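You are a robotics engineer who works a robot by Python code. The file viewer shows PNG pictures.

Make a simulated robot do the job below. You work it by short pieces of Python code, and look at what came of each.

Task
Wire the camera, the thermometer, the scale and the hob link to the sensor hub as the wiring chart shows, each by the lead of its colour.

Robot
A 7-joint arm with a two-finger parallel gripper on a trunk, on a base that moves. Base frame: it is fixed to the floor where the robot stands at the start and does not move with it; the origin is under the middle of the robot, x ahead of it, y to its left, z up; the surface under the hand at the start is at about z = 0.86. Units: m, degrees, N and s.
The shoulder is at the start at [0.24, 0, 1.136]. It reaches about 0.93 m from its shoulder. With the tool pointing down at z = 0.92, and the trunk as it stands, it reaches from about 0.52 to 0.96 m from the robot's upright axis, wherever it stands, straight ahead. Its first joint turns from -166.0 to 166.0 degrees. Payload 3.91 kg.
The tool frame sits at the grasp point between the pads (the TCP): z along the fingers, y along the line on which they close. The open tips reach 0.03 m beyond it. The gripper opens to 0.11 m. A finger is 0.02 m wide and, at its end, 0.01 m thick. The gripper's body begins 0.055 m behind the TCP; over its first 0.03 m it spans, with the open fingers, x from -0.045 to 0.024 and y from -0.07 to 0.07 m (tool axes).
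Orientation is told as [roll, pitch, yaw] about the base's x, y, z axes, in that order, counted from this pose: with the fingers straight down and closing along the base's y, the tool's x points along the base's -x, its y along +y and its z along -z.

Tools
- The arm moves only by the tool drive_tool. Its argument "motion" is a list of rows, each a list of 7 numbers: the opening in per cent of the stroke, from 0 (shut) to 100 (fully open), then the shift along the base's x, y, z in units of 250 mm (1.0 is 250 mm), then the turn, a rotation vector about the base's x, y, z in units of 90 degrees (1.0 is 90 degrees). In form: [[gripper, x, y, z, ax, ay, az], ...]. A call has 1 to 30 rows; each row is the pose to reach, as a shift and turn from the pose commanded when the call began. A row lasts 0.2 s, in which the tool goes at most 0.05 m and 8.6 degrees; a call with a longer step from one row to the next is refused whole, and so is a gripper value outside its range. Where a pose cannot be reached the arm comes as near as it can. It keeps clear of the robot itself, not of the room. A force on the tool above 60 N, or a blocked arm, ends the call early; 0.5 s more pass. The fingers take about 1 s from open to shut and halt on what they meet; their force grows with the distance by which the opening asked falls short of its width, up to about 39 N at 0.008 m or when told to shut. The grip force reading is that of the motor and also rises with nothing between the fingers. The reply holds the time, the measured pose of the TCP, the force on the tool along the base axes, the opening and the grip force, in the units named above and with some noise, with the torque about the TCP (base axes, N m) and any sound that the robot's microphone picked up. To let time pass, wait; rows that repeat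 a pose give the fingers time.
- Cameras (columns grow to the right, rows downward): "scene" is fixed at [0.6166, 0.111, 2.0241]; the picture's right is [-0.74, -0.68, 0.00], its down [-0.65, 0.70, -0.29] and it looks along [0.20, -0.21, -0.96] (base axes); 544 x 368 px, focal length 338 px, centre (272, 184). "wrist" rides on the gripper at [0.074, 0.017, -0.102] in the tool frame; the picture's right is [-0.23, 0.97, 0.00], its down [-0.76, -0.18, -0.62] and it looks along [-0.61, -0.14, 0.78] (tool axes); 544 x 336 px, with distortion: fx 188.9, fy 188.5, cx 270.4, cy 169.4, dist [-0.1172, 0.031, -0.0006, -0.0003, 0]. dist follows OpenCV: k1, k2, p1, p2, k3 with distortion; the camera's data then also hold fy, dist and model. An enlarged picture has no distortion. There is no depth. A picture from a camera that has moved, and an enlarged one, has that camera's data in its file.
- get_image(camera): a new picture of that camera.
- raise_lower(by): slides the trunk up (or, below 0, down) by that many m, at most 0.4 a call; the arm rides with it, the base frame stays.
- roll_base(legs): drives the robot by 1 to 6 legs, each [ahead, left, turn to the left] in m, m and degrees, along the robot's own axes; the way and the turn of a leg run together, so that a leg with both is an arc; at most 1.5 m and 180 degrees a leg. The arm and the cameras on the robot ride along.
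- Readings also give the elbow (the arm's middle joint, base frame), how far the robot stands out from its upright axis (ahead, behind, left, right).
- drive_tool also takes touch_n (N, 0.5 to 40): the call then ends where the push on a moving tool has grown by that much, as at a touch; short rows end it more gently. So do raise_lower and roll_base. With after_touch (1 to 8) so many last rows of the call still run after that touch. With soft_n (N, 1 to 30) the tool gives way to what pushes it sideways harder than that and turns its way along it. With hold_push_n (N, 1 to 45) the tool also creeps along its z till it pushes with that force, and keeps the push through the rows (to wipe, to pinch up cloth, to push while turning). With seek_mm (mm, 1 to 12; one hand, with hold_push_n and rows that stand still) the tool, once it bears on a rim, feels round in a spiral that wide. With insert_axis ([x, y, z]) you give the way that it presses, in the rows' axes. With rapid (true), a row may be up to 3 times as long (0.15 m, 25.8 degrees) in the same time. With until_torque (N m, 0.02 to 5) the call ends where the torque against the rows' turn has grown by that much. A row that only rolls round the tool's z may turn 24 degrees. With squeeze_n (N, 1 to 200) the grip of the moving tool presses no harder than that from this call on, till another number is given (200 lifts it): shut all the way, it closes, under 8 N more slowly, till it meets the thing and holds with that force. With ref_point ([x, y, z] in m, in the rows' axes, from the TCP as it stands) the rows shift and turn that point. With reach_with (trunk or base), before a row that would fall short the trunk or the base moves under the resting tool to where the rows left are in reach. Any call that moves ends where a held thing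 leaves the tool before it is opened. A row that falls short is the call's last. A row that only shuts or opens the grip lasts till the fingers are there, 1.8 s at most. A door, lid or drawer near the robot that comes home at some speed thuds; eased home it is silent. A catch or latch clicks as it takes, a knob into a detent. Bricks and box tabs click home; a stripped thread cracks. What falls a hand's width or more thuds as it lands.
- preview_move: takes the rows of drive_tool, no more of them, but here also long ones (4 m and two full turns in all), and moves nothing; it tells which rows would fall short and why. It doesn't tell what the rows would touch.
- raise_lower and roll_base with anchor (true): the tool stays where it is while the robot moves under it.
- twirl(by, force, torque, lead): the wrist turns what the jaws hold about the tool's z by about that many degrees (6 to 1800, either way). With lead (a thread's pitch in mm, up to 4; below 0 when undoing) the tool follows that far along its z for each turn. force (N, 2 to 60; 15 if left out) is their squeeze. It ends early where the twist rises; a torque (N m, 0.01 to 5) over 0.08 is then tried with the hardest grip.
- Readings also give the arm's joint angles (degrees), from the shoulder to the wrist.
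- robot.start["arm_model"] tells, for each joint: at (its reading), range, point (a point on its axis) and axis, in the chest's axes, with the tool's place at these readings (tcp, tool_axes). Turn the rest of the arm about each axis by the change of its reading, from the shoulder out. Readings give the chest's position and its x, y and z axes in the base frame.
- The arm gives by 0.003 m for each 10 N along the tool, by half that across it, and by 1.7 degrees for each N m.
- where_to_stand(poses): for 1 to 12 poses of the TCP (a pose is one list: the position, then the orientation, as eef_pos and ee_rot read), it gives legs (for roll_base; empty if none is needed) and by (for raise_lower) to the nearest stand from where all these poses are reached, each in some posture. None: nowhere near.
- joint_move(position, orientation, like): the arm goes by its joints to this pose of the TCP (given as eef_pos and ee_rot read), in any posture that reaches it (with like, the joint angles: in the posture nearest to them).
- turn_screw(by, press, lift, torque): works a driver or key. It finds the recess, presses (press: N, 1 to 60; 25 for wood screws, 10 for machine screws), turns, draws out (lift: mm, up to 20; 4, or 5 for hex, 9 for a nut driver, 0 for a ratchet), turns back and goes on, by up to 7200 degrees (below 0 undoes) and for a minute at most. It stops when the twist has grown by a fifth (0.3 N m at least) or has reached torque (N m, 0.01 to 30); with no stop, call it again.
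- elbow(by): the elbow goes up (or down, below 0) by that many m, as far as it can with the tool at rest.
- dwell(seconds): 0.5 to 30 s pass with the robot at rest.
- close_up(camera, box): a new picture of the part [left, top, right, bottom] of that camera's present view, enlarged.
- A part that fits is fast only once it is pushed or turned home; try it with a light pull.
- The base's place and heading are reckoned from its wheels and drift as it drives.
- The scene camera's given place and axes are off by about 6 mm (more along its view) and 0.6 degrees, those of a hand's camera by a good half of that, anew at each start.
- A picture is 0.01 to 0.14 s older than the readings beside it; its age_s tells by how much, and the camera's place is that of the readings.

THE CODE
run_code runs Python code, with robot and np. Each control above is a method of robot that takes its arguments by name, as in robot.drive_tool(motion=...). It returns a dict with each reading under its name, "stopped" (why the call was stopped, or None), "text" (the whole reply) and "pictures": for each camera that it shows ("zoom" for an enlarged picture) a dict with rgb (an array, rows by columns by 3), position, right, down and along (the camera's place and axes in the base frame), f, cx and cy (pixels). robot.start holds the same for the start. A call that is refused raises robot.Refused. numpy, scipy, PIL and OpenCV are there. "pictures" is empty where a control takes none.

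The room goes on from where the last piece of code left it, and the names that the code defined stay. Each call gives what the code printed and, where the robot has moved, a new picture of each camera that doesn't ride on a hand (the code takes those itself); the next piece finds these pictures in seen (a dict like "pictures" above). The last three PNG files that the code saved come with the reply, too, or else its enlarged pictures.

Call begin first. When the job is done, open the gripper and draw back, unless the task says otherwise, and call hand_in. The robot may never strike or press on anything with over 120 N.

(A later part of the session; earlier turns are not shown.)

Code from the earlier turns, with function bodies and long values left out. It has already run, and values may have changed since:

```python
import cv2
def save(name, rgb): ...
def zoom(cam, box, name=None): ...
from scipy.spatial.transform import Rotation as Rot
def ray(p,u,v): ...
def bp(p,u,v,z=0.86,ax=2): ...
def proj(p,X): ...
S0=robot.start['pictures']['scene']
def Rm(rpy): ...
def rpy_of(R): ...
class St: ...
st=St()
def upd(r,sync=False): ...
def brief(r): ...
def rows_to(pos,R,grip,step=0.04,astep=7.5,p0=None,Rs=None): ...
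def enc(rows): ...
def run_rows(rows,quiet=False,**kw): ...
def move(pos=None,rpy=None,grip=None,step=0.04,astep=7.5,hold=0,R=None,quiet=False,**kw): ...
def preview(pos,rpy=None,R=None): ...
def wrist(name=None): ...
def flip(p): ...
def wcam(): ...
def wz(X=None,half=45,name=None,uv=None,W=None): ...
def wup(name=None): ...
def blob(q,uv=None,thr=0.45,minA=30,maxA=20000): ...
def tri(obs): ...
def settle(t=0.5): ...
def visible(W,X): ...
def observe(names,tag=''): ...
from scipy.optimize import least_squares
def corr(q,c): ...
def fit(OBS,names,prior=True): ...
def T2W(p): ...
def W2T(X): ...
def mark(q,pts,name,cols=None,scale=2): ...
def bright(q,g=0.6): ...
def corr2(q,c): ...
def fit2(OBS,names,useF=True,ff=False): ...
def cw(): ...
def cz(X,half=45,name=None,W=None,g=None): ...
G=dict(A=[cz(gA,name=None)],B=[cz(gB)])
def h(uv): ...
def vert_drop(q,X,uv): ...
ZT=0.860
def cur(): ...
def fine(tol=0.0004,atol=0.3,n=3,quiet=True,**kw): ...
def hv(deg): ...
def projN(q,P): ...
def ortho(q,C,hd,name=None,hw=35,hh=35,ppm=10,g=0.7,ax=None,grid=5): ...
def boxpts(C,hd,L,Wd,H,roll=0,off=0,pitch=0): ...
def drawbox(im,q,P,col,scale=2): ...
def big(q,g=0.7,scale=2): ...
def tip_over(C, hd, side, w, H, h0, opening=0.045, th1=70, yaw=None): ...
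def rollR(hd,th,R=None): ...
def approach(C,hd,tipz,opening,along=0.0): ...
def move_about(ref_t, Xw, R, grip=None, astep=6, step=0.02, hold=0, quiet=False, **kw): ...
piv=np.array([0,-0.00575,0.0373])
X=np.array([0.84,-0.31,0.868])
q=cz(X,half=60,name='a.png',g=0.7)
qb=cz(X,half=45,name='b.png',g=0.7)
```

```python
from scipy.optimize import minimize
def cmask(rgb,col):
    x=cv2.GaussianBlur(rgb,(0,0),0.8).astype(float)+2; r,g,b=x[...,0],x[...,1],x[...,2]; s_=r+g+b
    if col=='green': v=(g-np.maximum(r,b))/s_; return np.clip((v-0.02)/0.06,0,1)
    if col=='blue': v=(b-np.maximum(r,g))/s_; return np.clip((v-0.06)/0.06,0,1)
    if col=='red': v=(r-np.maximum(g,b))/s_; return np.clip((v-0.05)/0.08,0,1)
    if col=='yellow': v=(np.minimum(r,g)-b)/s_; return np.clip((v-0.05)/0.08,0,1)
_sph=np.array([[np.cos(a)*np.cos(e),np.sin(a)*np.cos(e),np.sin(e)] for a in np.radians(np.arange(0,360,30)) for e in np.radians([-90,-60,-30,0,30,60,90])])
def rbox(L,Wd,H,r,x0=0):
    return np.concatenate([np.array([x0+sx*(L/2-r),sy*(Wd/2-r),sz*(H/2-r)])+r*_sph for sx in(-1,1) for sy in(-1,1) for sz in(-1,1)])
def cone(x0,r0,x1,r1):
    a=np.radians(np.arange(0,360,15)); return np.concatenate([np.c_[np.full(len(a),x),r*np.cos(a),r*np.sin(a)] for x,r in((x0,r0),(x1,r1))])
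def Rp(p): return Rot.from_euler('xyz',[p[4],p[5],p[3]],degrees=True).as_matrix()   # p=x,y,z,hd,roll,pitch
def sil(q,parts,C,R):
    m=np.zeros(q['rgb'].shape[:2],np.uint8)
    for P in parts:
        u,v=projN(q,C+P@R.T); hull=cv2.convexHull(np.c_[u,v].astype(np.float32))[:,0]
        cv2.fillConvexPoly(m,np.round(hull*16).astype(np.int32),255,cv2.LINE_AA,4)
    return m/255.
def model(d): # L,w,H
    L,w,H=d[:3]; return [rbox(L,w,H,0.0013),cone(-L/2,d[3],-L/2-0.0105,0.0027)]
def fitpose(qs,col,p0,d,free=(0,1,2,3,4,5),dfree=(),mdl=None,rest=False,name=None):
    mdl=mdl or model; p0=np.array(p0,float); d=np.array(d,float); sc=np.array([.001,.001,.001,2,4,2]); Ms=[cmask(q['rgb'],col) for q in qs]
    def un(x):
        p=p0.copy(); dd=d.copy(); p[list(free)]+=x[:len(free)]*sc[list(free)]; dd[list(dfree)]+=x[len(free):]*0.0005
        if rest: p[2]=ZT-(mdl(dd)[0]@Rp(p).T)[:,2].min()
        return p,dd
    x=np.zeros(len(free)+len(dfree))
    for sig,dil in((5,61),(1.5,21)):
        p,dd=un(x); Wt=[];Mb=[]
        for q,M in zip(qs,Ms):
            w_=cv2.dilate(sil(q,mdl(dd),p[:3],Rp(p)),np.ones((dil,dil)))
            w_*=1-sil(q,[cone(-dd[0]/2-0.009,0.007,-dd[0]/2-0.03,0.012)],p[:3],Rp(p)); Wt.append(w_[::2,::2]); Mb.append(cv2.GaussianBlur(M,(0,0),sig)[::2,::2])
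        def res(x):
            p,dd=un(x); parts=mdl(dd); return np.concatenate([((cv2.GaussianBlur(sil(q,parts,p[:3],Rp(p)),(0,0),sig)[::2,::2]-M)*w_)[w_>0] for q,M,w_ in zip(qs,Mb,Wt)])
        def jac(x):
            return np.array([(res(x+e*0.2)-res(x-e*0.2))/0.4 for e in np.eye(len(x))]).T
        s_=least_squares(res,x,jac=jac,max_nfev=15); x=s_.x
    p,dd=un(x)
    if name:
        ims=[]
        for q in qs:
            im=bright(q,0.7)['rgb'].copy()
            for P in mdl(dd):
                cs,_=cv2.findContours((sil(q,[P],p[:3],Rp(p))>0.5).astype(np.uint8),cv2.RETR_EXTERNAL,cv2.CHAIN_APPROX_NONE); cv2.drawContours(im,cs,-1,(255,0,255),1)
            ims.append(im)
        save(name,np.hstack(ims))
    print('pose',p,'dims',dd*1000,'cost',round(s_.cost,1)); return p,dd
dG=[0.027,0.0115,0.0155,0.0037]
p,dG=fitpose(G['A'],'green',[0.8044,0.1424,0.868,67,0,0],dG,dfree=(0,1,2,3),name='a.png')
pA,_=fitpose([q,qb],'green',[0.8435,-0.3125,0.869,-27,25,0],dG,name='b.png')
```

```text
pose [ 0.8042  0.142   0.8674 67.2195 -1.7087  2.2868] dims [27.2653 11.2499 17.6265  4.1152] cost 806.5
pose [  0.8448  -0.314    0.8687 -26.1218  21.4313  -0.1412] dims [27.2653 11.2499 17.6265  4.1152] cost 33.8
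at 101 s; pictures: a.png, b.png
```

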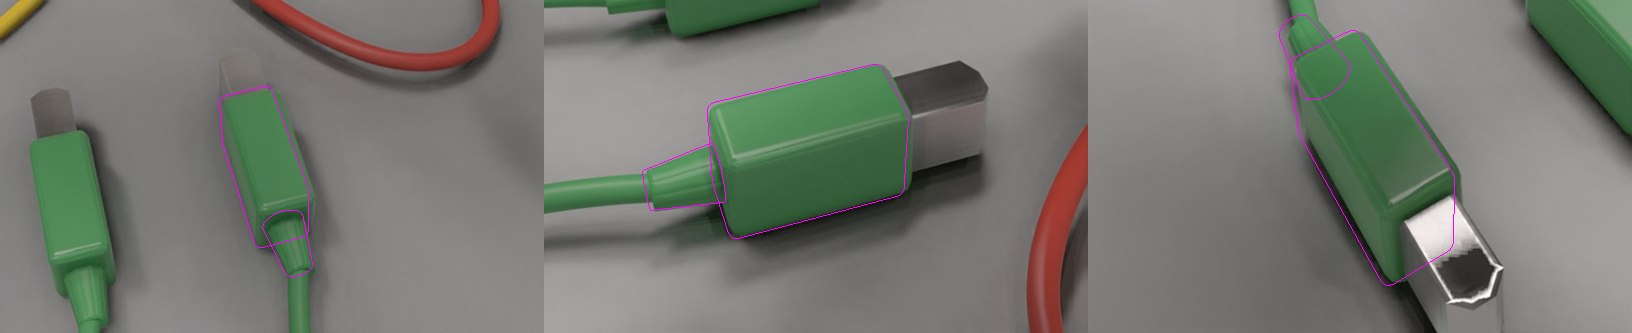

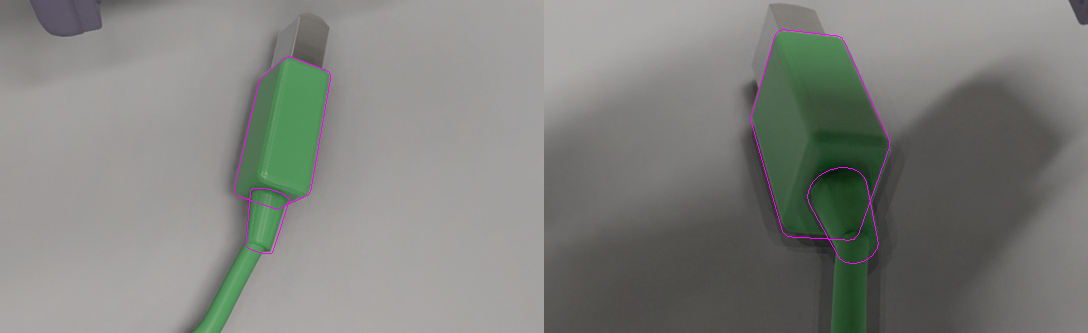

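```python
def roll_press(p,d,side,th1=88,press=0.001,yaw=None,shift=0.0):
    # side=-1: rolls to the plug's right (roll grows); +1: to its left
    f,l=hv(p[3]); u=side*l; w,H=d[1],d[2]; th0=np.radians(-side*p[4]); r_=0.0013
    cu=-(w/2-r_)*np.cos(th0)+(H/2-r_)*np.sin(th0)
    piv=np.array([p[0],p[1],ZT])-u*cu
    rad=np.hypot(w-2*r_,H-2*r_); a0=np.arctan2(H-2*r_,-(w-2*r_))
    def top(th): return piv+u*(rad*np.cos(a0-th)+2*r_*(th-th0)+shift)+[0,0,rad*np.sin(a0-th)+2*r_+0.030]
    R=Rm([0,0,p[3] if yaw is None else yaw])
    move(top(th0)+[0,0,0.025],R=R,grip=0,hold=2,quiet=True,squeeze_n=10)
    move(top(th0)+[0,0,0.005],step=0.005,hold=1,touch_n=3,quiet=True); fine(n=1)
    r=move(top(th0)+[0,0,-0.004],step=0.001,touch_n=1.5); dz=r['eef_pos'][2]-top(th0)[2]; print('touch dz',dz)
    dz=np.clip(dz,-0.002,0.001)
    rows=[(0,top(t)+[0,0,dz-press],R) for t in np.linspace(th0,np.radians(th1),16)]
    return run_rows(rows,touch_n=12)
r=roll_press(pA,dG,-1)
Xn=T2W([0,0,0.036]); cz(Xn,name='a.png',g=0.7)
move(st.pos+[0,0,0.008],step=0.002,quiet=True); move(st.pos+[0,0,0.025]+hv(pA[3])[0]*0.03,quiet=True); settle(1)
q=cz(Xn,name='b.png',g=0.7)
```

```text
t 107.7 pos [0.8449, -0.3137, 0.9094] rot [0.3, -0.1, -26.4] F [0.8, 0.3, 0.4] M [0.03, 0.01, 0.05] w 0.0 gf 0.6 stop stopped in row 9: the force on the tool changed by as much as was asked; the commanded pose now lies on the row's line, as far along as the tool got
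touch dz -0.0003481022000223488
t 111.2 pos [0.837, -0.3302, 0.9012] rot [-0.2, 0.0, -25.9] F [-0.1, 0.3, 0.8] M [-0.01, -0.02, 0.01] w 0.0 gf 0.6 stop None
at 114 s; pictures: scene, a.png, b.png
```

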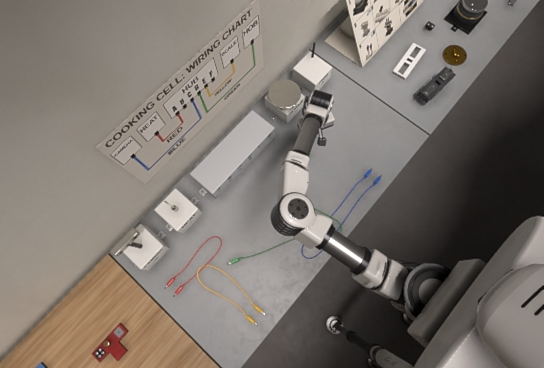

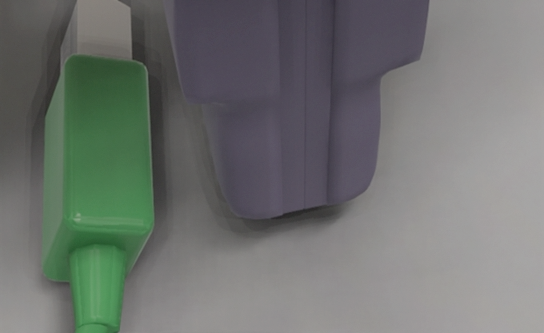

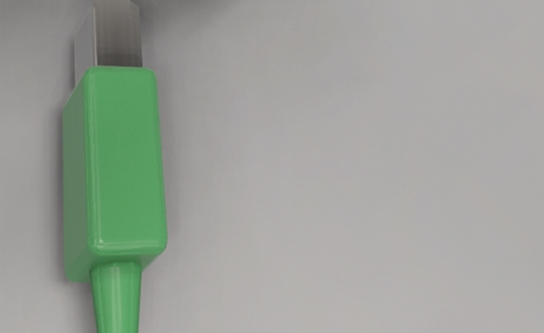

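```python
def look2(p,col,d,name='a.png',mdl=None,free=(0,1,2,3,4,5),views=((0.03,0.07,0),(0.0,0.052,-25)),grip=70):
    f,l=hv(p[3]); C=np.array(p[:3]); qs=[]
    for al,up,pit in views:
        move(C+f*al+[0,0,up],[0,pit,p[3]],grip=grip,quiet=True); settle(); qs.append(cz(C,half=50))
    return fitpose(qs,col,p,d,name=name,mdl=mdl,free=free)[0]
pA=look2(pA+[0.002,0.004,0,0,0,0],'green',dG)
```

```text
pose [  0.8523  -0.3107   0.8654 -34.209   22.4268  -8.7015] dims [27.2653 11.2499 17.6265  4.1152] cost 319.7
at 117 s; pictures: scene, a.png
```

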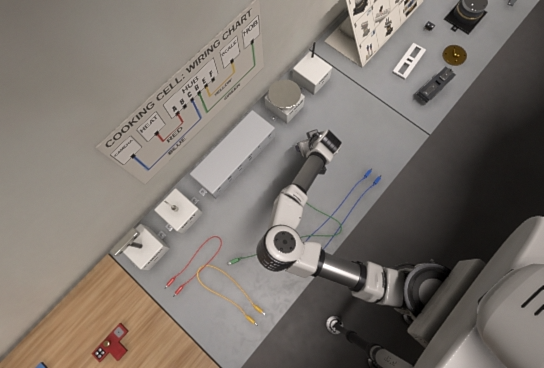

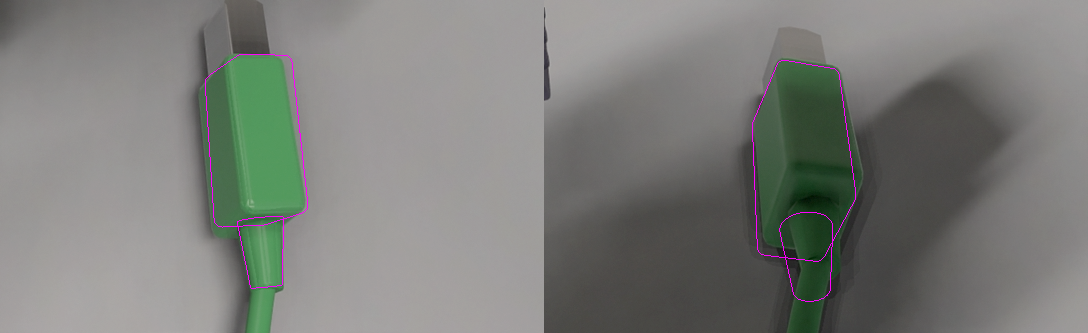

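```python
def look2(p,col,d,name='a.png',mdl=None,free=(0,1,2,3,4),views=((0.03,0.07,0),(0.0,0.052,-25)),grip=70):
    f,l=hv(p[3]); C=np.array(p[:3]); qs=[]
    for al,up,pit in views:
        move(C+f*al+[0,0,up],[0,pit,p[3]],grip=grip,quiet=True); settle(); qs.append(cz(C,half=50))
    st.qs=qs; p=np.array(p,float)
    p=fitpose(qs,col,p,d,mdl=mdl,free=(0,1,3))[0]
    return fitpose(qs,col,p,d,name=name,mdl=mdl,free=free)[0]
pA=look2([0.850,-0.309,0.869,-30,20,0],'green',dG)
```

```text
pose [  0.8495  -0.3093   0.869  -31.8627  20.       0.    ] dims [27.2653 11.2499 17.6265  4.1152] cost 54.2
pose [  0.849   -0.3088   0.8702 -31.9486  20.1309   0.    ] dims [27.2653 11.2499 17.6265  4.1152] cost 27.7
at 121 s; pictures: scene, a.png
```

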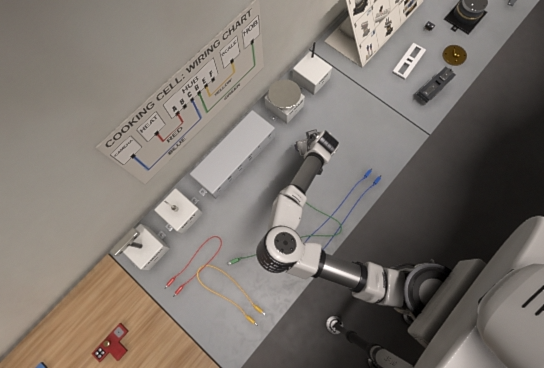

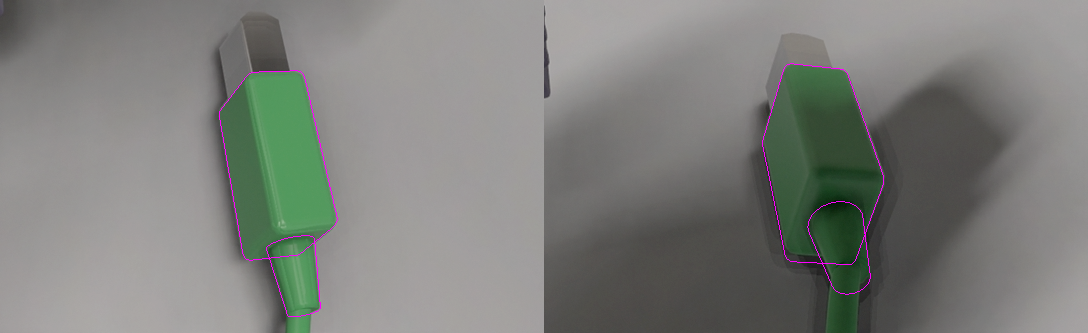

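```python
def montage(ims,name,nc=3):
    ims=[i for i in ims]; 
    while len(ims)%nc: ims.append(np.zeros_like(ims[0]))
    save(name,np.vstack([np.hstack(ims[i:i+nc]) for i in range(0,len(ims),nc)]))
p=pA; f,l=hv(p[3]); u=-l; w,H=0.0113,0.0176; th0=np.radians(p[4])
piv=np.array([p[0],p[1],ZT])-u*(-(w/2)*np.cos(th0)+H/2*np.sin(th0))
op=0.045; hh=0.013; rad=np.hypot(w,hh); a0=np.arctan2(hh,-w)
def tcp(th,du=0,dz=0): return piv+u*(rad*np.cos(a0-th)+du+op/2)+[0,0,rad*np.sin(a0-th)+0.030+dz-0.0015]
move(tcp(th0,-0.005,0.03),[0,0,p[3]],grip=op/0.11*100,hold=2,quiet=True,squeeze_n=200)
move(tcp(th0,-0.005),step=0.005,touch_n=3,quiet=True); fine(n=1)
ims=[]; Xn=np.array(p[:3])+u*0.005
for th in (20,35,50,65,80,90):
    move(tcp(np.radians(th)),step=0.001,touch_n=6); ims.append(bright(cz(Xn),0.7)['rgb'])
montage(ims,'a.png')
```

```text
t 125.7 pos [0.84, -0.3257, 0.9042] rot [-0.1, 0.1, -31.7] F [-0.4, 0.4, -0.3] M [0.0, -0.01, 0.0] w 0.0447 gf 0.1 stop None
t 127.2 pos [0.8371, -0.3301, 0.9046] rot [-0.2, 0.1, -31.7] F [-0.2, -0.7, 0.8] M [0.03, 0.0, -0.02] w 0.0447 gf 0.1 stop None
t 128.6 pos [0.8343, -0.3326, 0.9051] rot [-0.2, 0.1, -31.7] F [0.6, 1.1, -0.4] M [-0.01, 0.02, 0.02] w 0.0447 gf 0.2 stop None
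t 130.0 pos [0.8329, -0.3361, 0.9043] rot [-0.2, 0.1, -31.7] F [0.6, 0.5, -0.2] M [0.02, -0.04, 0.03] w 0.0447 gf 0.0 stop None
t 131.2 pos [0.8301, -0.339, 0.9014] rot [-0.2, 0.1, -31.7] F [0.6, -0.2, 0.9] M [0.02, -0.04, -0.03] w 0.0447 gf 0.1 stop None
t 132.2 pos [0.8296, -0.3411, 0.903] rot [0.1, 0.0, -31.9] F [2.0, 1.6, 4.3] M [0.17, -0.15, -0.06] w 0.045 gf 1.7 stop None
at 132 s; pictures: scene, a.png
```

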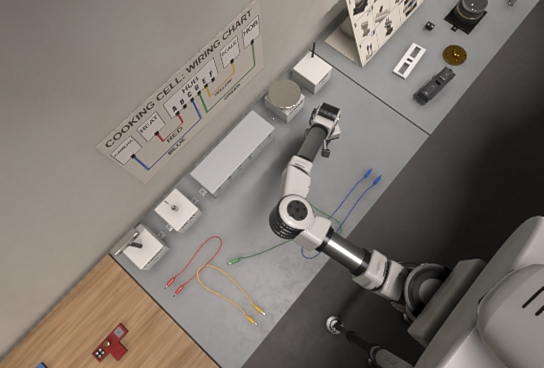

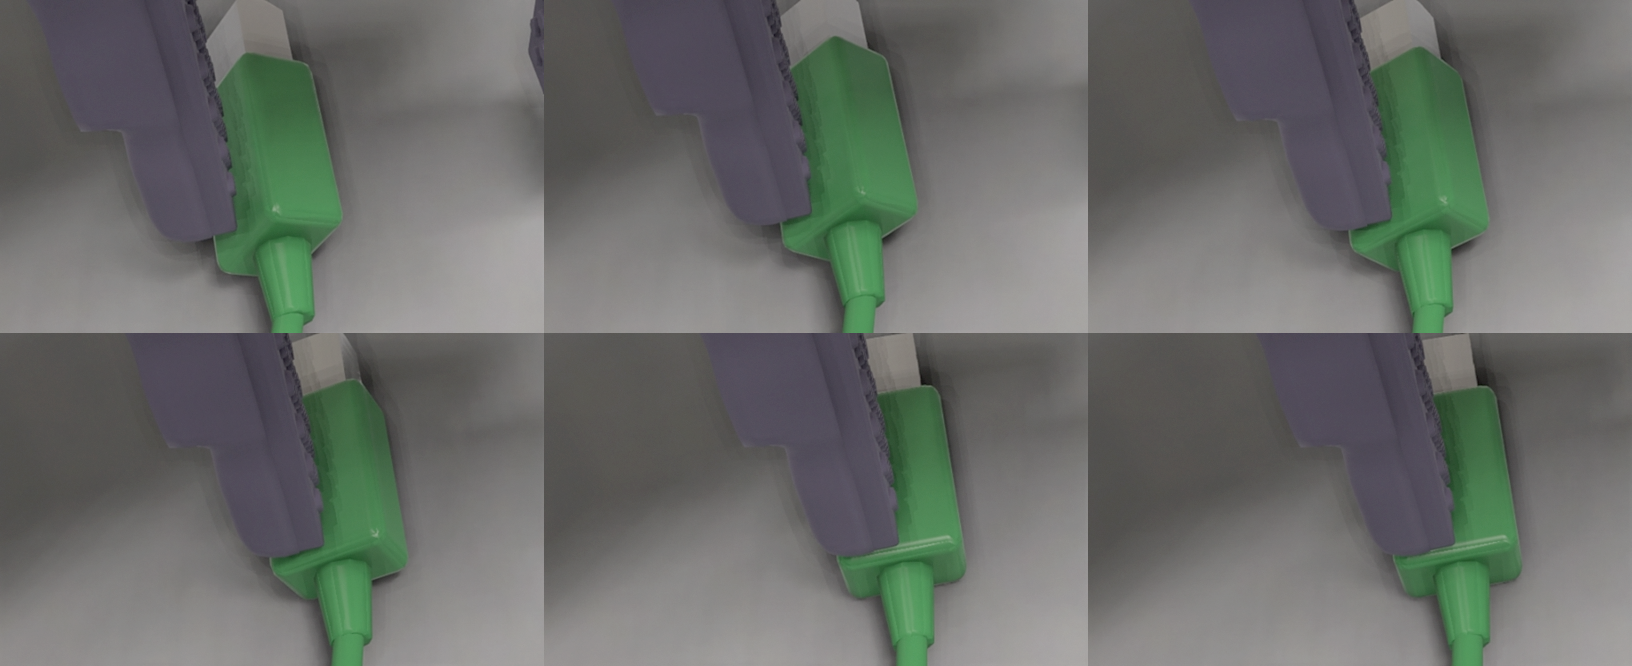

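```python
ims=[]
for dz in (0.004,0.003,0.004):
    move(st.pos+[0,0,dz],step=0.001); settle(); ims.append(bright(cz(Xn),0.7)['rgb'])
montage(ims,'a.png')
p=zoom('scene',[200,190,360,300],'c.png')
```

```text
t 133.6 pos [0.829, -0.3411, 0.9049] rot [-0.2, 0.1, -31.9] F [-0.3, 0.0, 0.1] M [0.01, -0.01, 0.0] w 0.0446 gf 0.1 stop None
t 135.3 pos [0.8286, -0.3414, 0.9064] rot [-0.2, 0.1, -31.9] F [0.0, -1.0, 0.9] M [-0.02, 0.0, 0.04] w 0.0446 gf 0.1 stop None
t 137.2 pos [0.8288, -0.3412, 0.9104] rot [-0.2, 0.1, -31.9] F [0.0, 0.3, -0.1] M [-0.02, 0.02, 0.0] w 0.0446 gf 0.0 stop None
at 138 s; pictures: scene, a.png, c.png
```

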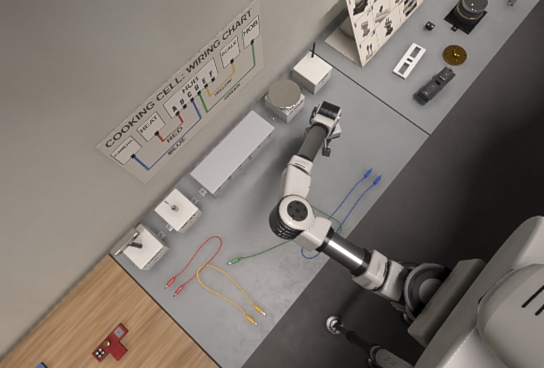

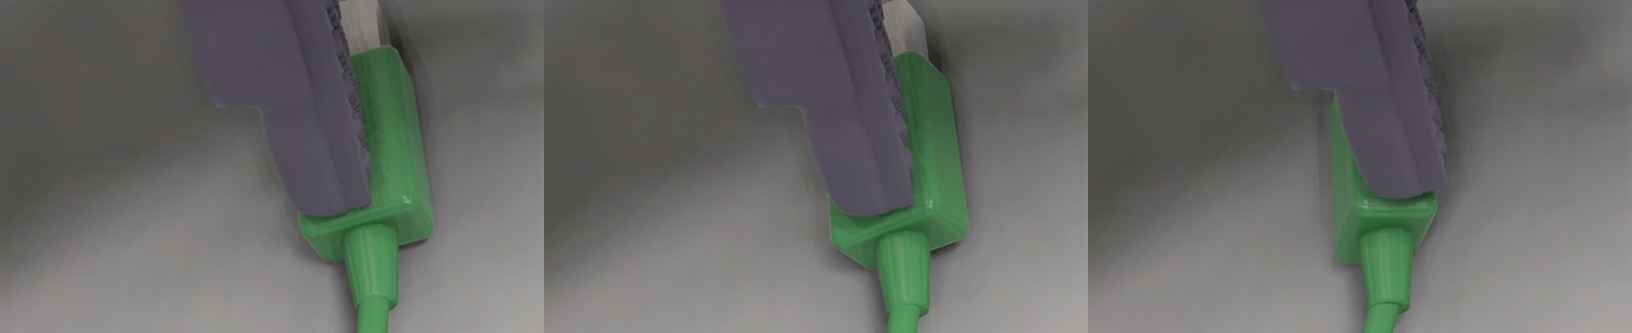

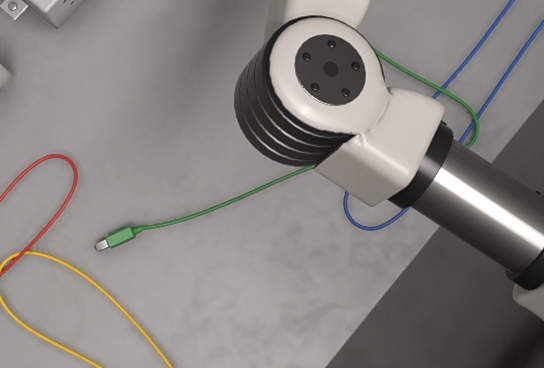

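```python
move(st.pos+[0,0,0.03],quiet=True)
pA=look2([0.849,-0.311,0.870,-34,18,0],'green',dG)
move([0.75,-0.50,1.05],[0,0,0])
p=zoom('scene',[210,130,380,290],'c.png')
```

```text
pose [  0.8455  -0.315    0.87   -34.5735  18.       0.    ] dims [27.2653 11.2499 17.6265  4.1152] cost 44.4
pose [  0.8452  -0.3147   0.8707 -34.6135  18.3903   0.    ] dims [27.2653 11.2499 17.6265  4.1152] cost 30.6
t 143.5 pos [0.749, -0.502, 1.0489] rot [-0.1, 0.1, 0.1] F [0.2, 0.0, -0.9] M [-0.01, -0.04, -0.02] w 0.0768 gf 0.0 stop None
at 144 s; pictures: scene, a.png, c.png
```

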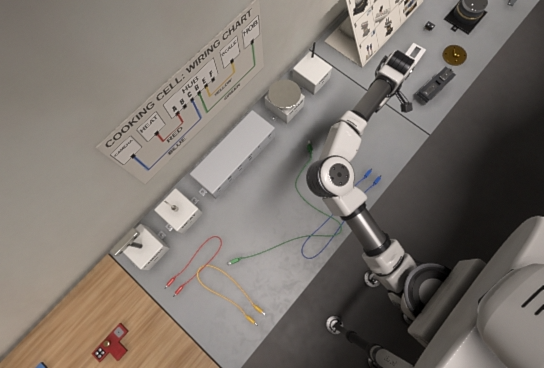

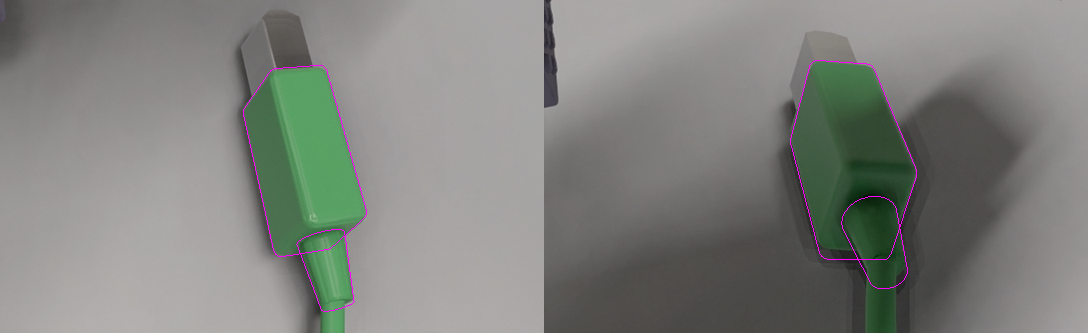

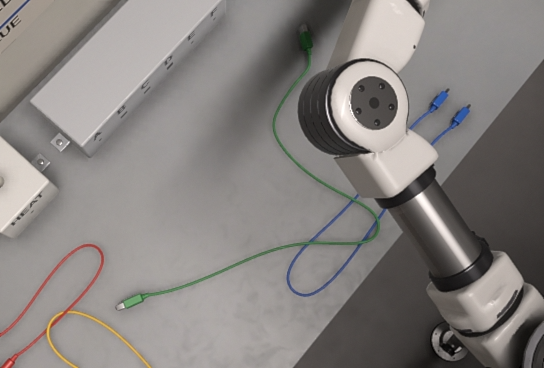

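```python
pz=p
def plen(q,pts):
    P=np.array([bp(q,u,v,0.862) for u,v in pts]); return np.linalg.norm(np.diff(P,axis=0),axis=1).sum(),P
L,P=plen(pz,[(143,296),(175,287),(210,274),(245,260),(280,247),(310,243),(345,243),(368,240),(378,228),(374,213),(355,198),(325,183),(300,165),(280,142),(274,125),(280,104),(295,85),(307,65),(307,52)]); print('green',L,P[0],P[8],P[-1])
print('blue',plen(S0,[(364,177),(350,192),(335,213),(315,233),(305,243),(302,251),(307,258),(316,255),(330,240),(348,215),(362,195),(373,184)])[0])
print('red',plen(S0,[(174,277),(186,266),(197,249),(208,239),(217,236),(221,242),(218,253),(207,265),(193,277),(182,286)])[0])
print('yel',plen(S0,[(254,305),(243,290),(227,273),(211,265),(202,267),(197,275),(202,285),(215,295),(232,302),(247,315)])[0])
preview([0.80,-0.62,0.90],[0,0,-60]); preview([0.78,-0.62,0.90],[0,0,-75])
```

```text
green 0.7418432917611779 [0.7585 0.1215 0.862 ] [ 0.5687 -0.1892  0.862 ] [ 0.8327 -0.3323  0.862 ]
blue 0.744336804979142
red 0.4172734525920897
yel 0.4718438372356731
every row is in reach
would fall short: row 10 (row 10: joint 7 at its end (1 is at the shoulder); short by 0.012 m and 5.0 degrees; another posture of the arm reaches the last pose; with reach_with the robot looks for a place from which the rows are in reach)
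at 144 s; pictures: scene
```

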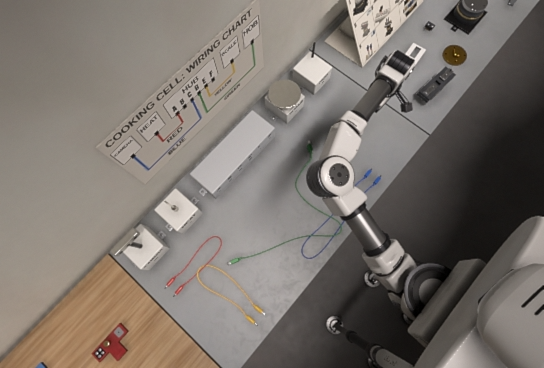

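```python
approach(pA[:3],pA[3],0.002,0.032)
ims=[bright(cz(T2W([0,0,0.026])),0.7)['rgb']]
r=move(grip=0,hold=0); ims.append(bright(cz(T2W([0,0,0.026])),0.7)['rgb'])
for i in range(3): r=settle(0.5); print(r['width'])
ims.append(bright(cz(T2W([0,0,0.026])),0.7)['rgb']); montage(ims,'a.png')
```

```text
t 148.4 pos [0.8445, -0.3144, 0.8918] rot [-0.2, -0.3, -34.7] F [-0.1, 0.2, -1.2] M [-0.01, -0.02, 0.03] w 0.0324 gf 0.0 stop None
aim [ 0.8452 -0.3147  0.892 ]
t 149.2 pos [0.8457, -0.3159, 0.8908] rot [0.1, 0.0, -34.5] F [-1.5, 0.3, 0.4] M [-0.02, 0.01, -0.02] w 0.0112 gf 39.6 stop None
0.0112
0.0112
0.0112
at 151 s; pictures: scene, a.png
```

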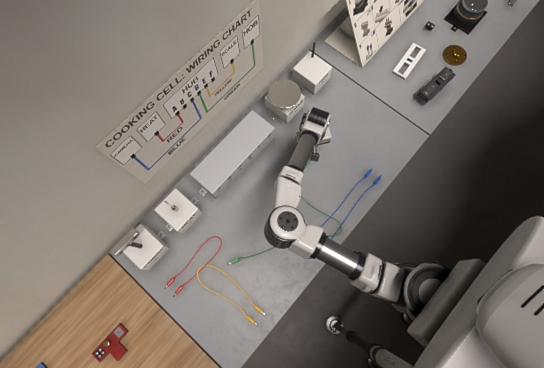

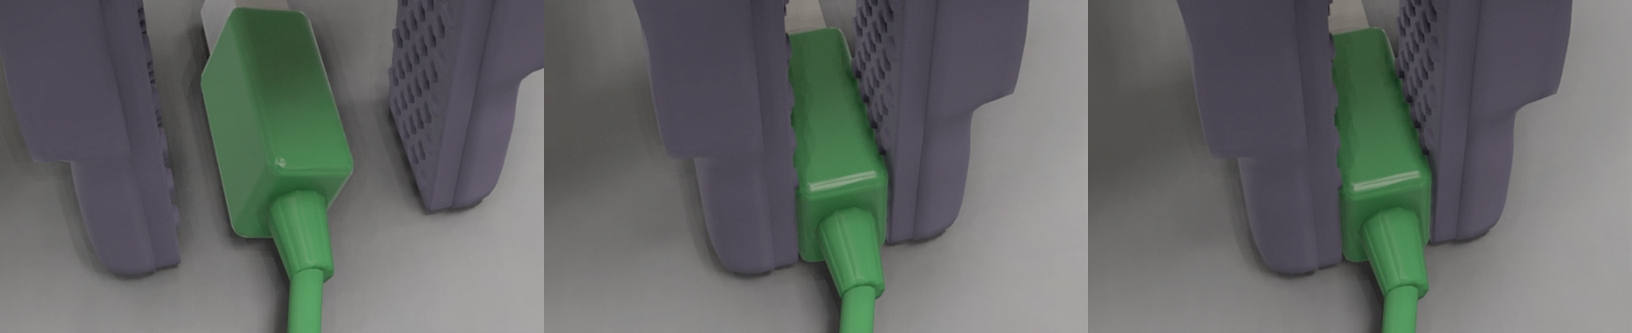

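```python
move(st.pos+[0,0,0.015],step=0.01,quiet=True)
move([0.835,-0.58,0.905],[0,0,-58],step=0.02,touch_n=None) if False else move([0.835,-0.58,0.905],[0,0,-58],step=0.02)
print(st.r['joint angles'])
p=zoom('scene',[210,90,390,290],'c.png')
```

```text
t 154.8 pos [0.8349, -0.5806, 0.9043] rot [0.2, -0.3, -57.9] F [0.7, 0.2, 0.3] M [0.0, 0.01, 0.0] w 0.0112 gf 39.4 stop None
[20.2, 91.9, 100.6, 49.9, 81.9, 82.9, 168.4]
at 155 s; pictures: scene, c.png
```

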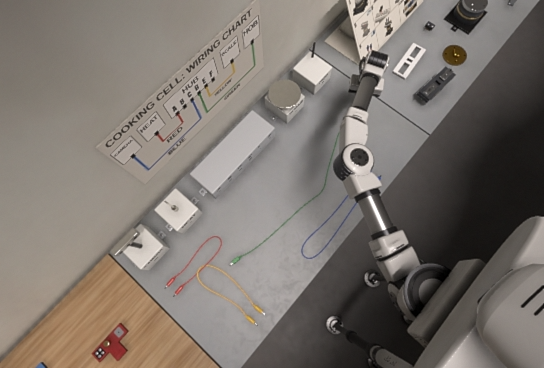

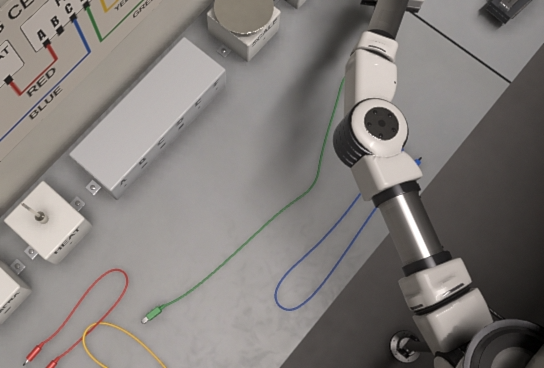

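```python
move([0.835,-0.60,0.905],[0,0,-58],step=0.005,quiet=True)
move([0.835,-0.60,0.8925],step=0.003,touch_n=3)
move(grip=28,hold=3,quiet=True); move(st.pos+[0,0,0.03],quiet=True)
def look1(p,col,d,name='a.png',mdl=None,free=(0,1,3,4),grip=60,al=0.025,up=0.065,yaw=None):
    f,l=hv(p[3] if yaw is None else yaw); C=np.array(p[:3])
    move(C+f*al+[0,0,up],[0,0,p[3] if yaw is None else yaw],grip=grip,quiet=True); settle(); st.qs=[cz(C,half=55)]
    p=fitpose(st.qs,col,p,d,mdl=mdl,free=(0,1,3),rest=True)[0]
    return fitpose(st.qs,col,p,d,name=name,mdl=mdl,free=free,rest=True)[0]
pA=look1([0.835,-0.60,0.869,-58,0,0],'green',dG,al=0.0)
p=zoom('scene',[210,90,390,290],'c.png')
```

```text
t 157.5 pos [0.8348, -0.6006, 0.8918] rot [0.2, -0.3, -57.9] F [-0.1, -0.1, 0.1] M [0.03, -0.01, 0.0] w 0.0108 gf 39.1 stop None
pose [  0.8314  -0.6013   0.8688 -52.1556   0.       0.    ] dims [27.2653 11.2499 17.6265  4.1152] cost 147.0
pose [  0.8314  -0.6011   0.8695 -52.4761  11.2104   0.    ] dims [27.2653 11.2499 17.6265  4.1152] cost 2.2
at 161 s; pictures: scene, a.png, c.png
```

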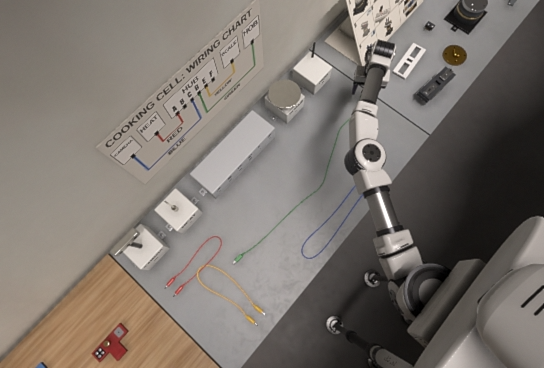

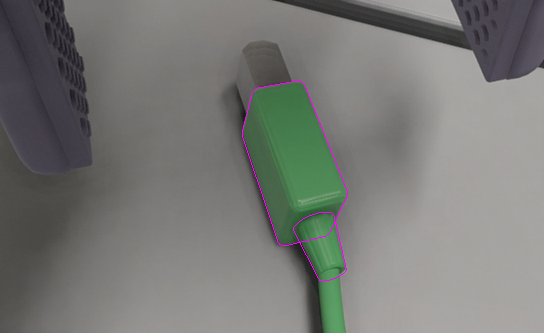

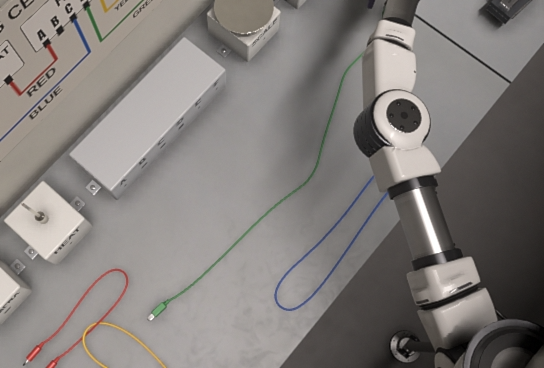

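```python
def pad_roll(p,d,side,hh=0.014,op=0.045,ths=None,dz=-0.0015,pics=True,yaw=None):
    f,l=hv(p[3]); u=side*l; w,H=d[1],d[2]; th0=np.radians(-side*p[4])
    piv=np.array([p[0],p[1],ZT])-u*(-(w/2)*np.cos(th0)+H/2*np.sin(th0))
    rad=np.hypot(w,hh); a0=np.arctan2(hh,-w)
    def tcp(th,du=0,dz_=0): return piv+u*(rad*np.cos(a0-th)+du+op/2)+[0,0,rad*np.sin(a0-th)+0.030+dz+dz_]
    R=Rm([0,0,p[3] if yaw is None else yaw]); g=op/0.11*100
    move(tcp(th0,-0.005,0.025),R=R,grip=g,hold=2,quiet=True)
    move(tcp(th0,-0.005),step=0.005,touch_n=3,quiet=True); fine(n=1)
    ims=[]; Xn=np.array(p[:3])+u*0.006; st.Xn=Xn; t0=th0
    move(tcp(th0),step=0.001,touch_n=6,quiet=True)
    for th in np.radians(ths or (45,82)):
        r=run_rows([(g,tcp(t),R) for t in np.linspace(t0,th,int(np.degrees(th-t0)/4)+2)[1:]],touch_n=5); t0=th
        ims.append(bright(cz(Xn),0.7)['rgb'])
    return ims
ims=pad_roll(pA,dG,-1)
pB1=zoom('scene',[215,235,275,280],'b.png')
move(st.pos+[0,0,0.012],step=0.002); settle(); ims.append(bright(cz(st.Xn),0.7)['rgb']); montage(ims,'a.png')
pB2=zoom('scene',[215,235,275,280]); save('b.png',np.hstack([pB1['rgb'],pB2['rgb']]))
```

```text
t 167.6 pos [0.8101, -0.6178, 0.9055] rot [0.1, 0.1, -52.5] F [0.7, 0.2, -0.1] M [0.01, -0.03, -0.01] w 0.0449 gf 0.0 stop None
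t 170.1 pos [0.8008, -0.6239, 0.9025] rot [0.2, 0.1, -52.5] F [0.4, -0.8, 2.7] M [0.01, -0.05, 0.01] w 0.0448 gf 0.1 stop None
t 171.7 pos [0.8007, -0.6233, 0.9135] rot [0.1, 0.1, -52.5] F [1.5, -0.5, -0.3] M [-0.04, -0.01, -0.03] w 0.0448 gf 0.0 stop None
at 172 s; pictures: scene, a.png, b.png
```

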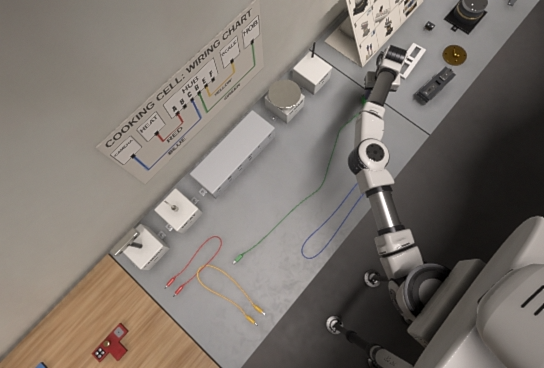

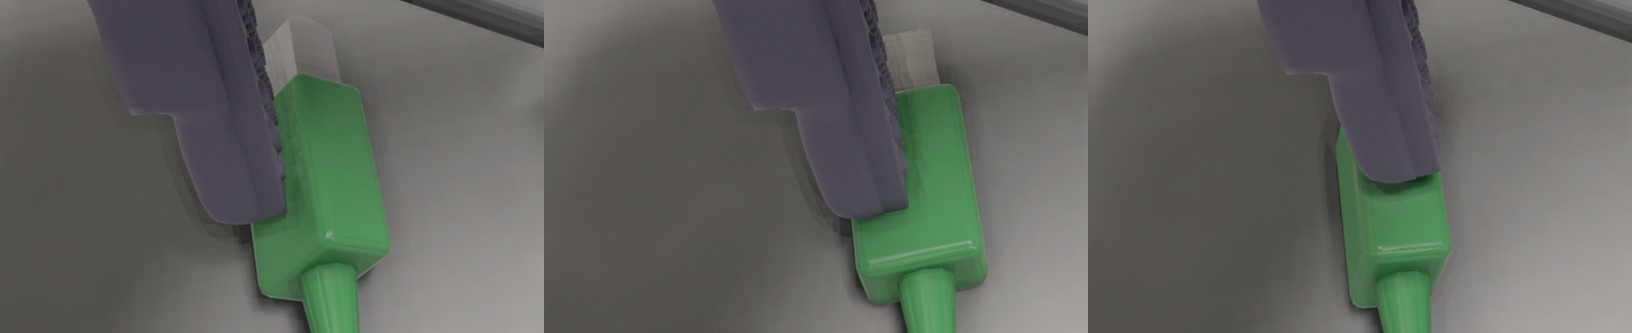

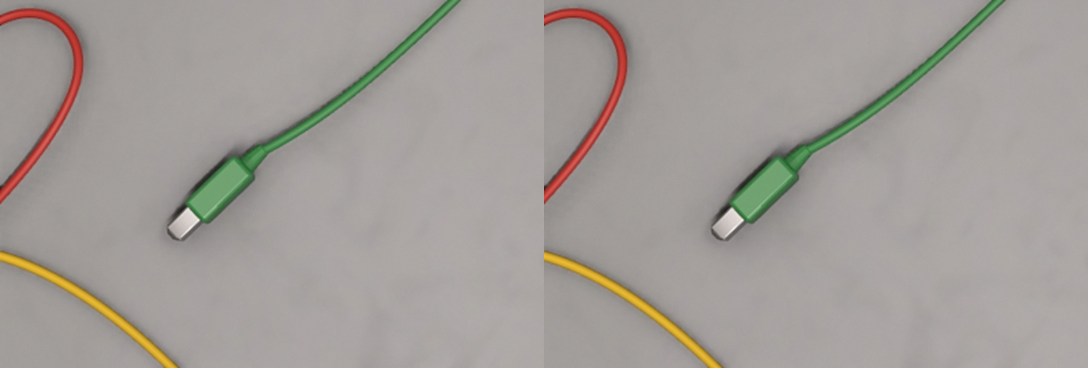

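```python
move(st.pos+[0,0,0.02],quiet=True)
pA=look1([0.826,-0.603,0.869,-52,10,0],'green',dG,al=0.0)
R=rollR(pA[3],-18); preview(np.array([pA[0],pA[1],0.872])-R[:,2]*0.03+hv(pA[3])[1]*0.03,R=R); print(st.r['joint angles'])
```

```text
pose [  0.8214  -0.602    0.8694 -51.5697  10.       0.    ] dims [27.2653 11.2499 17.6265  4.1152] cost 87.8
pose [  0.8214  -0.602    0.8698 -51.9007  18.4521   0.    ] dims [27.2653 11.2499 17.6265  4.1152] cost 1.9
would fall short: row 3 (row 3: joint 7 at its end (1 is at the shoulder); short by 0.011 m and 4.0 degrees; another posture of the arm reaches the last pose; with reach_with the robot looks for a place from which the rows are in reach)
[24.3, 93.5, 99.3, 44.9, 80.9, 86.1, 163.2]
at 174 s; pictures: scene, a.png
```

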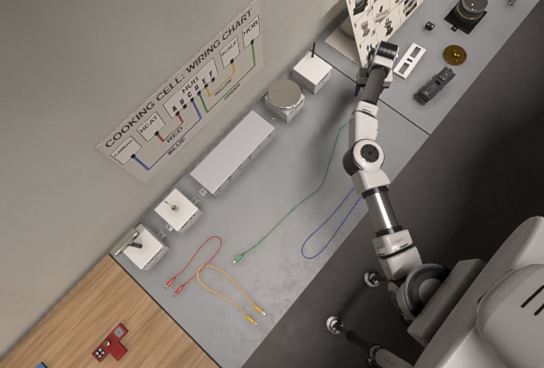

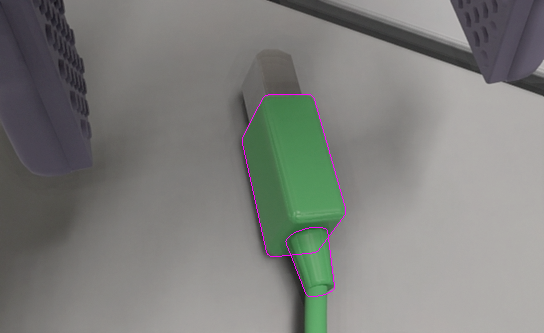

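```python
def carry_set(p,to,hd,opening=0.032,via=None,up=0.02):
    approach(p[:3],p[3],0.002,opening); r=move(grip=0,hold=1)
    move(st.pos+[0,0,up],step=0.01,quiet=True)
    for P,y in (via or []): move(P,[0,0,y],step=0.02,quiet=True)
    move([to[0],to[1],ZT+0.032+up],[0,0,hd],step=0.02,quiet=True)
    move([to[0],to[1],ZT+0.0325],step=0.003,touch_n=3)
    move(grip=opening/0.11*100,hold=3,quiet=True); move(st.pos+[0,0,0.03],quiet=True)
carry_set(pA,[0.83,-0.47],-15)
pA=look1([0.83,-0.47,0.869,-15,10,0],'green',dG,al=0.01)
R=rollR(pA[3],-18); preview(np.array([pA[0],pA[1],0.872])-R[:,2]*0.03+hv(pA[3])[1]*0.03,R=R); print(st.r['joint angles'])
```

```text
t 178.3 pos [0.82, -0.6029, 0.8917] rot [0.1, -0.4, -51.9] F [0.7, 0.2, 0.9] M [0.05, 0.01, 0.0] w 0.0318 gf 0.1 stop None
aim [ 0.8214 -0.602   0.892 ]
t 179.3 pos [0.8205, -0.6025, 0.8917] rot [0.2, -0.4, -51.9] F [-0.1, -0.2, 0.2] M [0.0, 0.02, 0.01] w 0.0106 gf 39.0 stop None
t 184.1 pos [0.8297, -0.4712, 0.8912] rot [0.0, -0.1, -15.2] F [0.3, 0.4, -0.1] M [-0.01, 0.0, 0.02] w 0.0105 gf 39.6 stop None
pose [  0.829   -0.4797   0.8694 -31.7923  10.       0.    ] dims [27.2653 11.2499 17.6265  4.1152] cost 63.7
pose [  0.829   -0.4796   0.8697 -31.8309  16.4224   0.    ] dims [27.2653 11.2499 17.6265  4.1152] cost 1.6
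every row is in reach
[0.5, 98.7, 101.5, 75.0, 78.7, 81.0, 121.3]
at 188 s; pictures: scene, a.png
```

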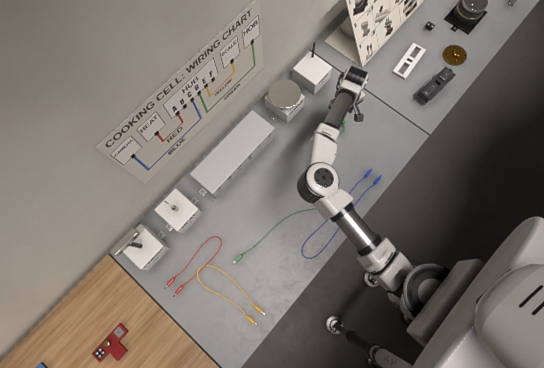

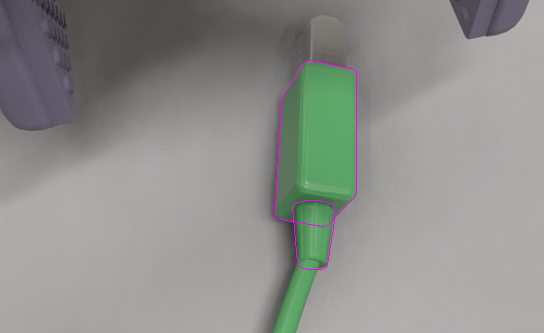

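```python
class Sw: pass
def sweep_init(p,d,side,psi=18,al=0.001):
    s=Sw(); s.p=p; s.d=d; s.side=side; s.psi=psi; s.f,l=hv(p[3]); s.u=side*l; s.w,s.H=d[1],d[2]; s.th0=np.radians(-side*p[4])
    s.piv=np.array([p[0],p[1],ZT])-s.u*(-(s.w/2)*np.cos(s.th0)+s.H/2*np.sin(s.th0))+s.f*al
    s.R=rollR(p[3],side*psi); s.X=np.array(p[:3])+s.u*0.007; s.ims=[]; return s
def edge_row(s,u,z,gap,psi=None):
    # pose that puts the pad edge of the leading finger at (u,z)
    R=s.R if psi is None else rollR(s.p[3],s.side*psi)
    return (gap/0.11*100, s.piv+s.u*u+[0,0,z]-R@np.array([0,s.side*gap/2,0.030]), R)
def corner_row(s,th,hh,gap,du=0,dz=0,t=0.009):
    rad=np.hypot(s.w,hh); a0=np.arctan2(hh,-s.w); ps=np.radians(s.psi)
    return edge_row(s,rad*np.cos(a0-th)-t*np.cos(ps)+du, rad*np.sin(a0-th)-t*np.sin(ps)+dz, gap)
def go(row,**kw): return move(row[1],R=row[2],grip=row[0],**kw)
def pic(s,X=None): s.ims.append(bright(cz(s.X if X is None else X),0.7)['rgb'])
def edge_now(s):
    E=T2W([0,s.side*st.r['width']/2,0.030])-s.piv; return np.round([E@s.u*1000,E[2]*1000],1)
s=sweep_init(pA,dG,-1); g0=0.010
go(corner_row(s,s.th0,0.014,g0,-0.005,0.025),hold=2,quiet=True)
go(corner_row(s,s.th0,0.014,g0,-0.005),step=0.005,touch_n=3,quiet=True); fine(n=2); pic(s); print(edge_now(s))
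go(corner_row(s,s.th0,0.014,g0),step=0.001,touch_n=4,quiet=True); t0=s.th0
for th in np.radians([45,70]):
    run_rows([corner_row(s,t,0.014,g0) for t in np.linspace(t0,th,8)[1:]],touch_n=4); t0=th; pic(s); print(edge_now(s))
montage(s.ims,'a.png')
```

```text
[-19.   13.5]
t 194.8 pos [0.8387, -0.4634, 0.9011] rot [-18.3, -0.1, -32.0] F [-0.4, -0.9, 0.1] M [0.02, 0.05, -0.02] w 0.0101 gf 0.0 stop None
[-7.6 14.2]
t 196.6 pos [0.835, -0.4712, 0.8994] rot [-18.4, -0.1, -32.0] F [0.4, 0.1, 1.9] M [0.01, 0.01, 0.03] w 0.0101 gf 0.1 stop None
[ 1.  12.5]
at 197 s; pictures: scene, a.png
```

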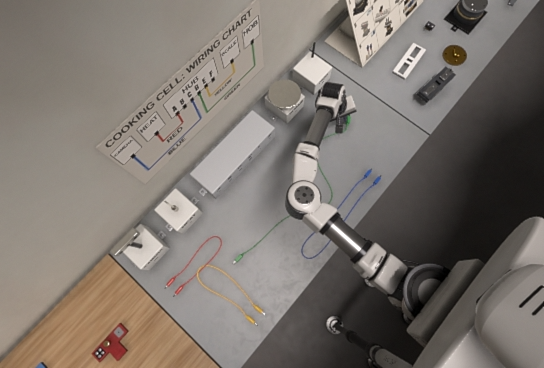

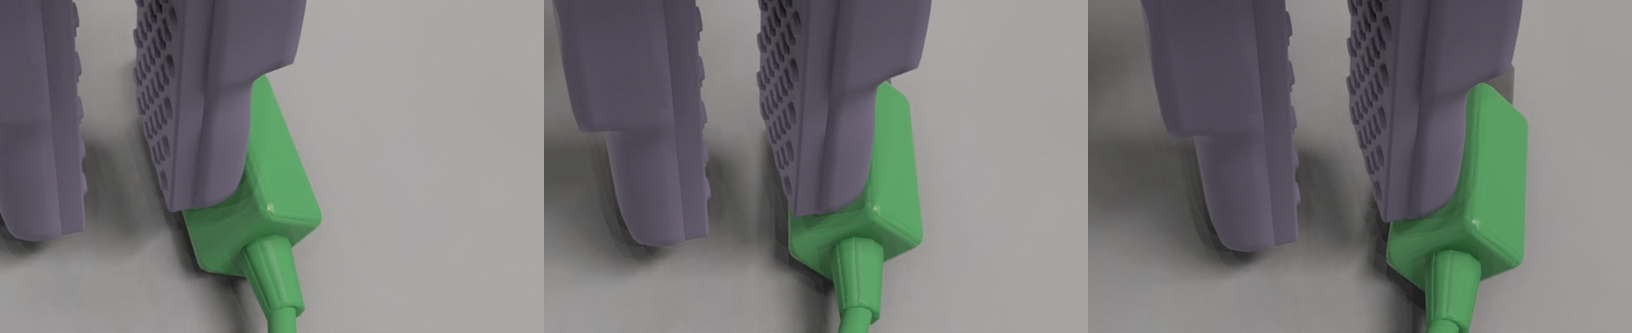

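```python
s.ims=[]; g1=0.019
go(edge_row(s,0.002,0.0135,g1),hold=2,touch_n=4); pic(s); print(edge_now(s))
for u_ in (0.007,0.012,0.017,0.021,0.025):
    go(edge_row(s,u_,0.0135,g1),step=0.002,touch_n=4,quiet=True); pic(s); print(edge_now(s),st.r['force'])
montage(s.ims,'a.png')
```

```text
t 197.4 pos [0.8354, -0.4688, 0.8997] rot [-17.9, -0.3, -32.1] F [-0.8, 0.3, -0.7] M [0.01, -0.04, 0.01] w 0.0193 gf 0.1 stop None
[ 2.9 14.1]
[ 6.7 13.5] [0.8, 0.2, 0.6]
[12.3 13.7] [0.7, -0.9, 1.7]
[17.3 13.7] [-0.4, 0.1, 2.1]
[20.6 13.1] [0.3, 0.9, -0.1]
[24.2 12.7] [1.3, -0.1, -0.9]
at 203 s; pictures: scene, a.png
```

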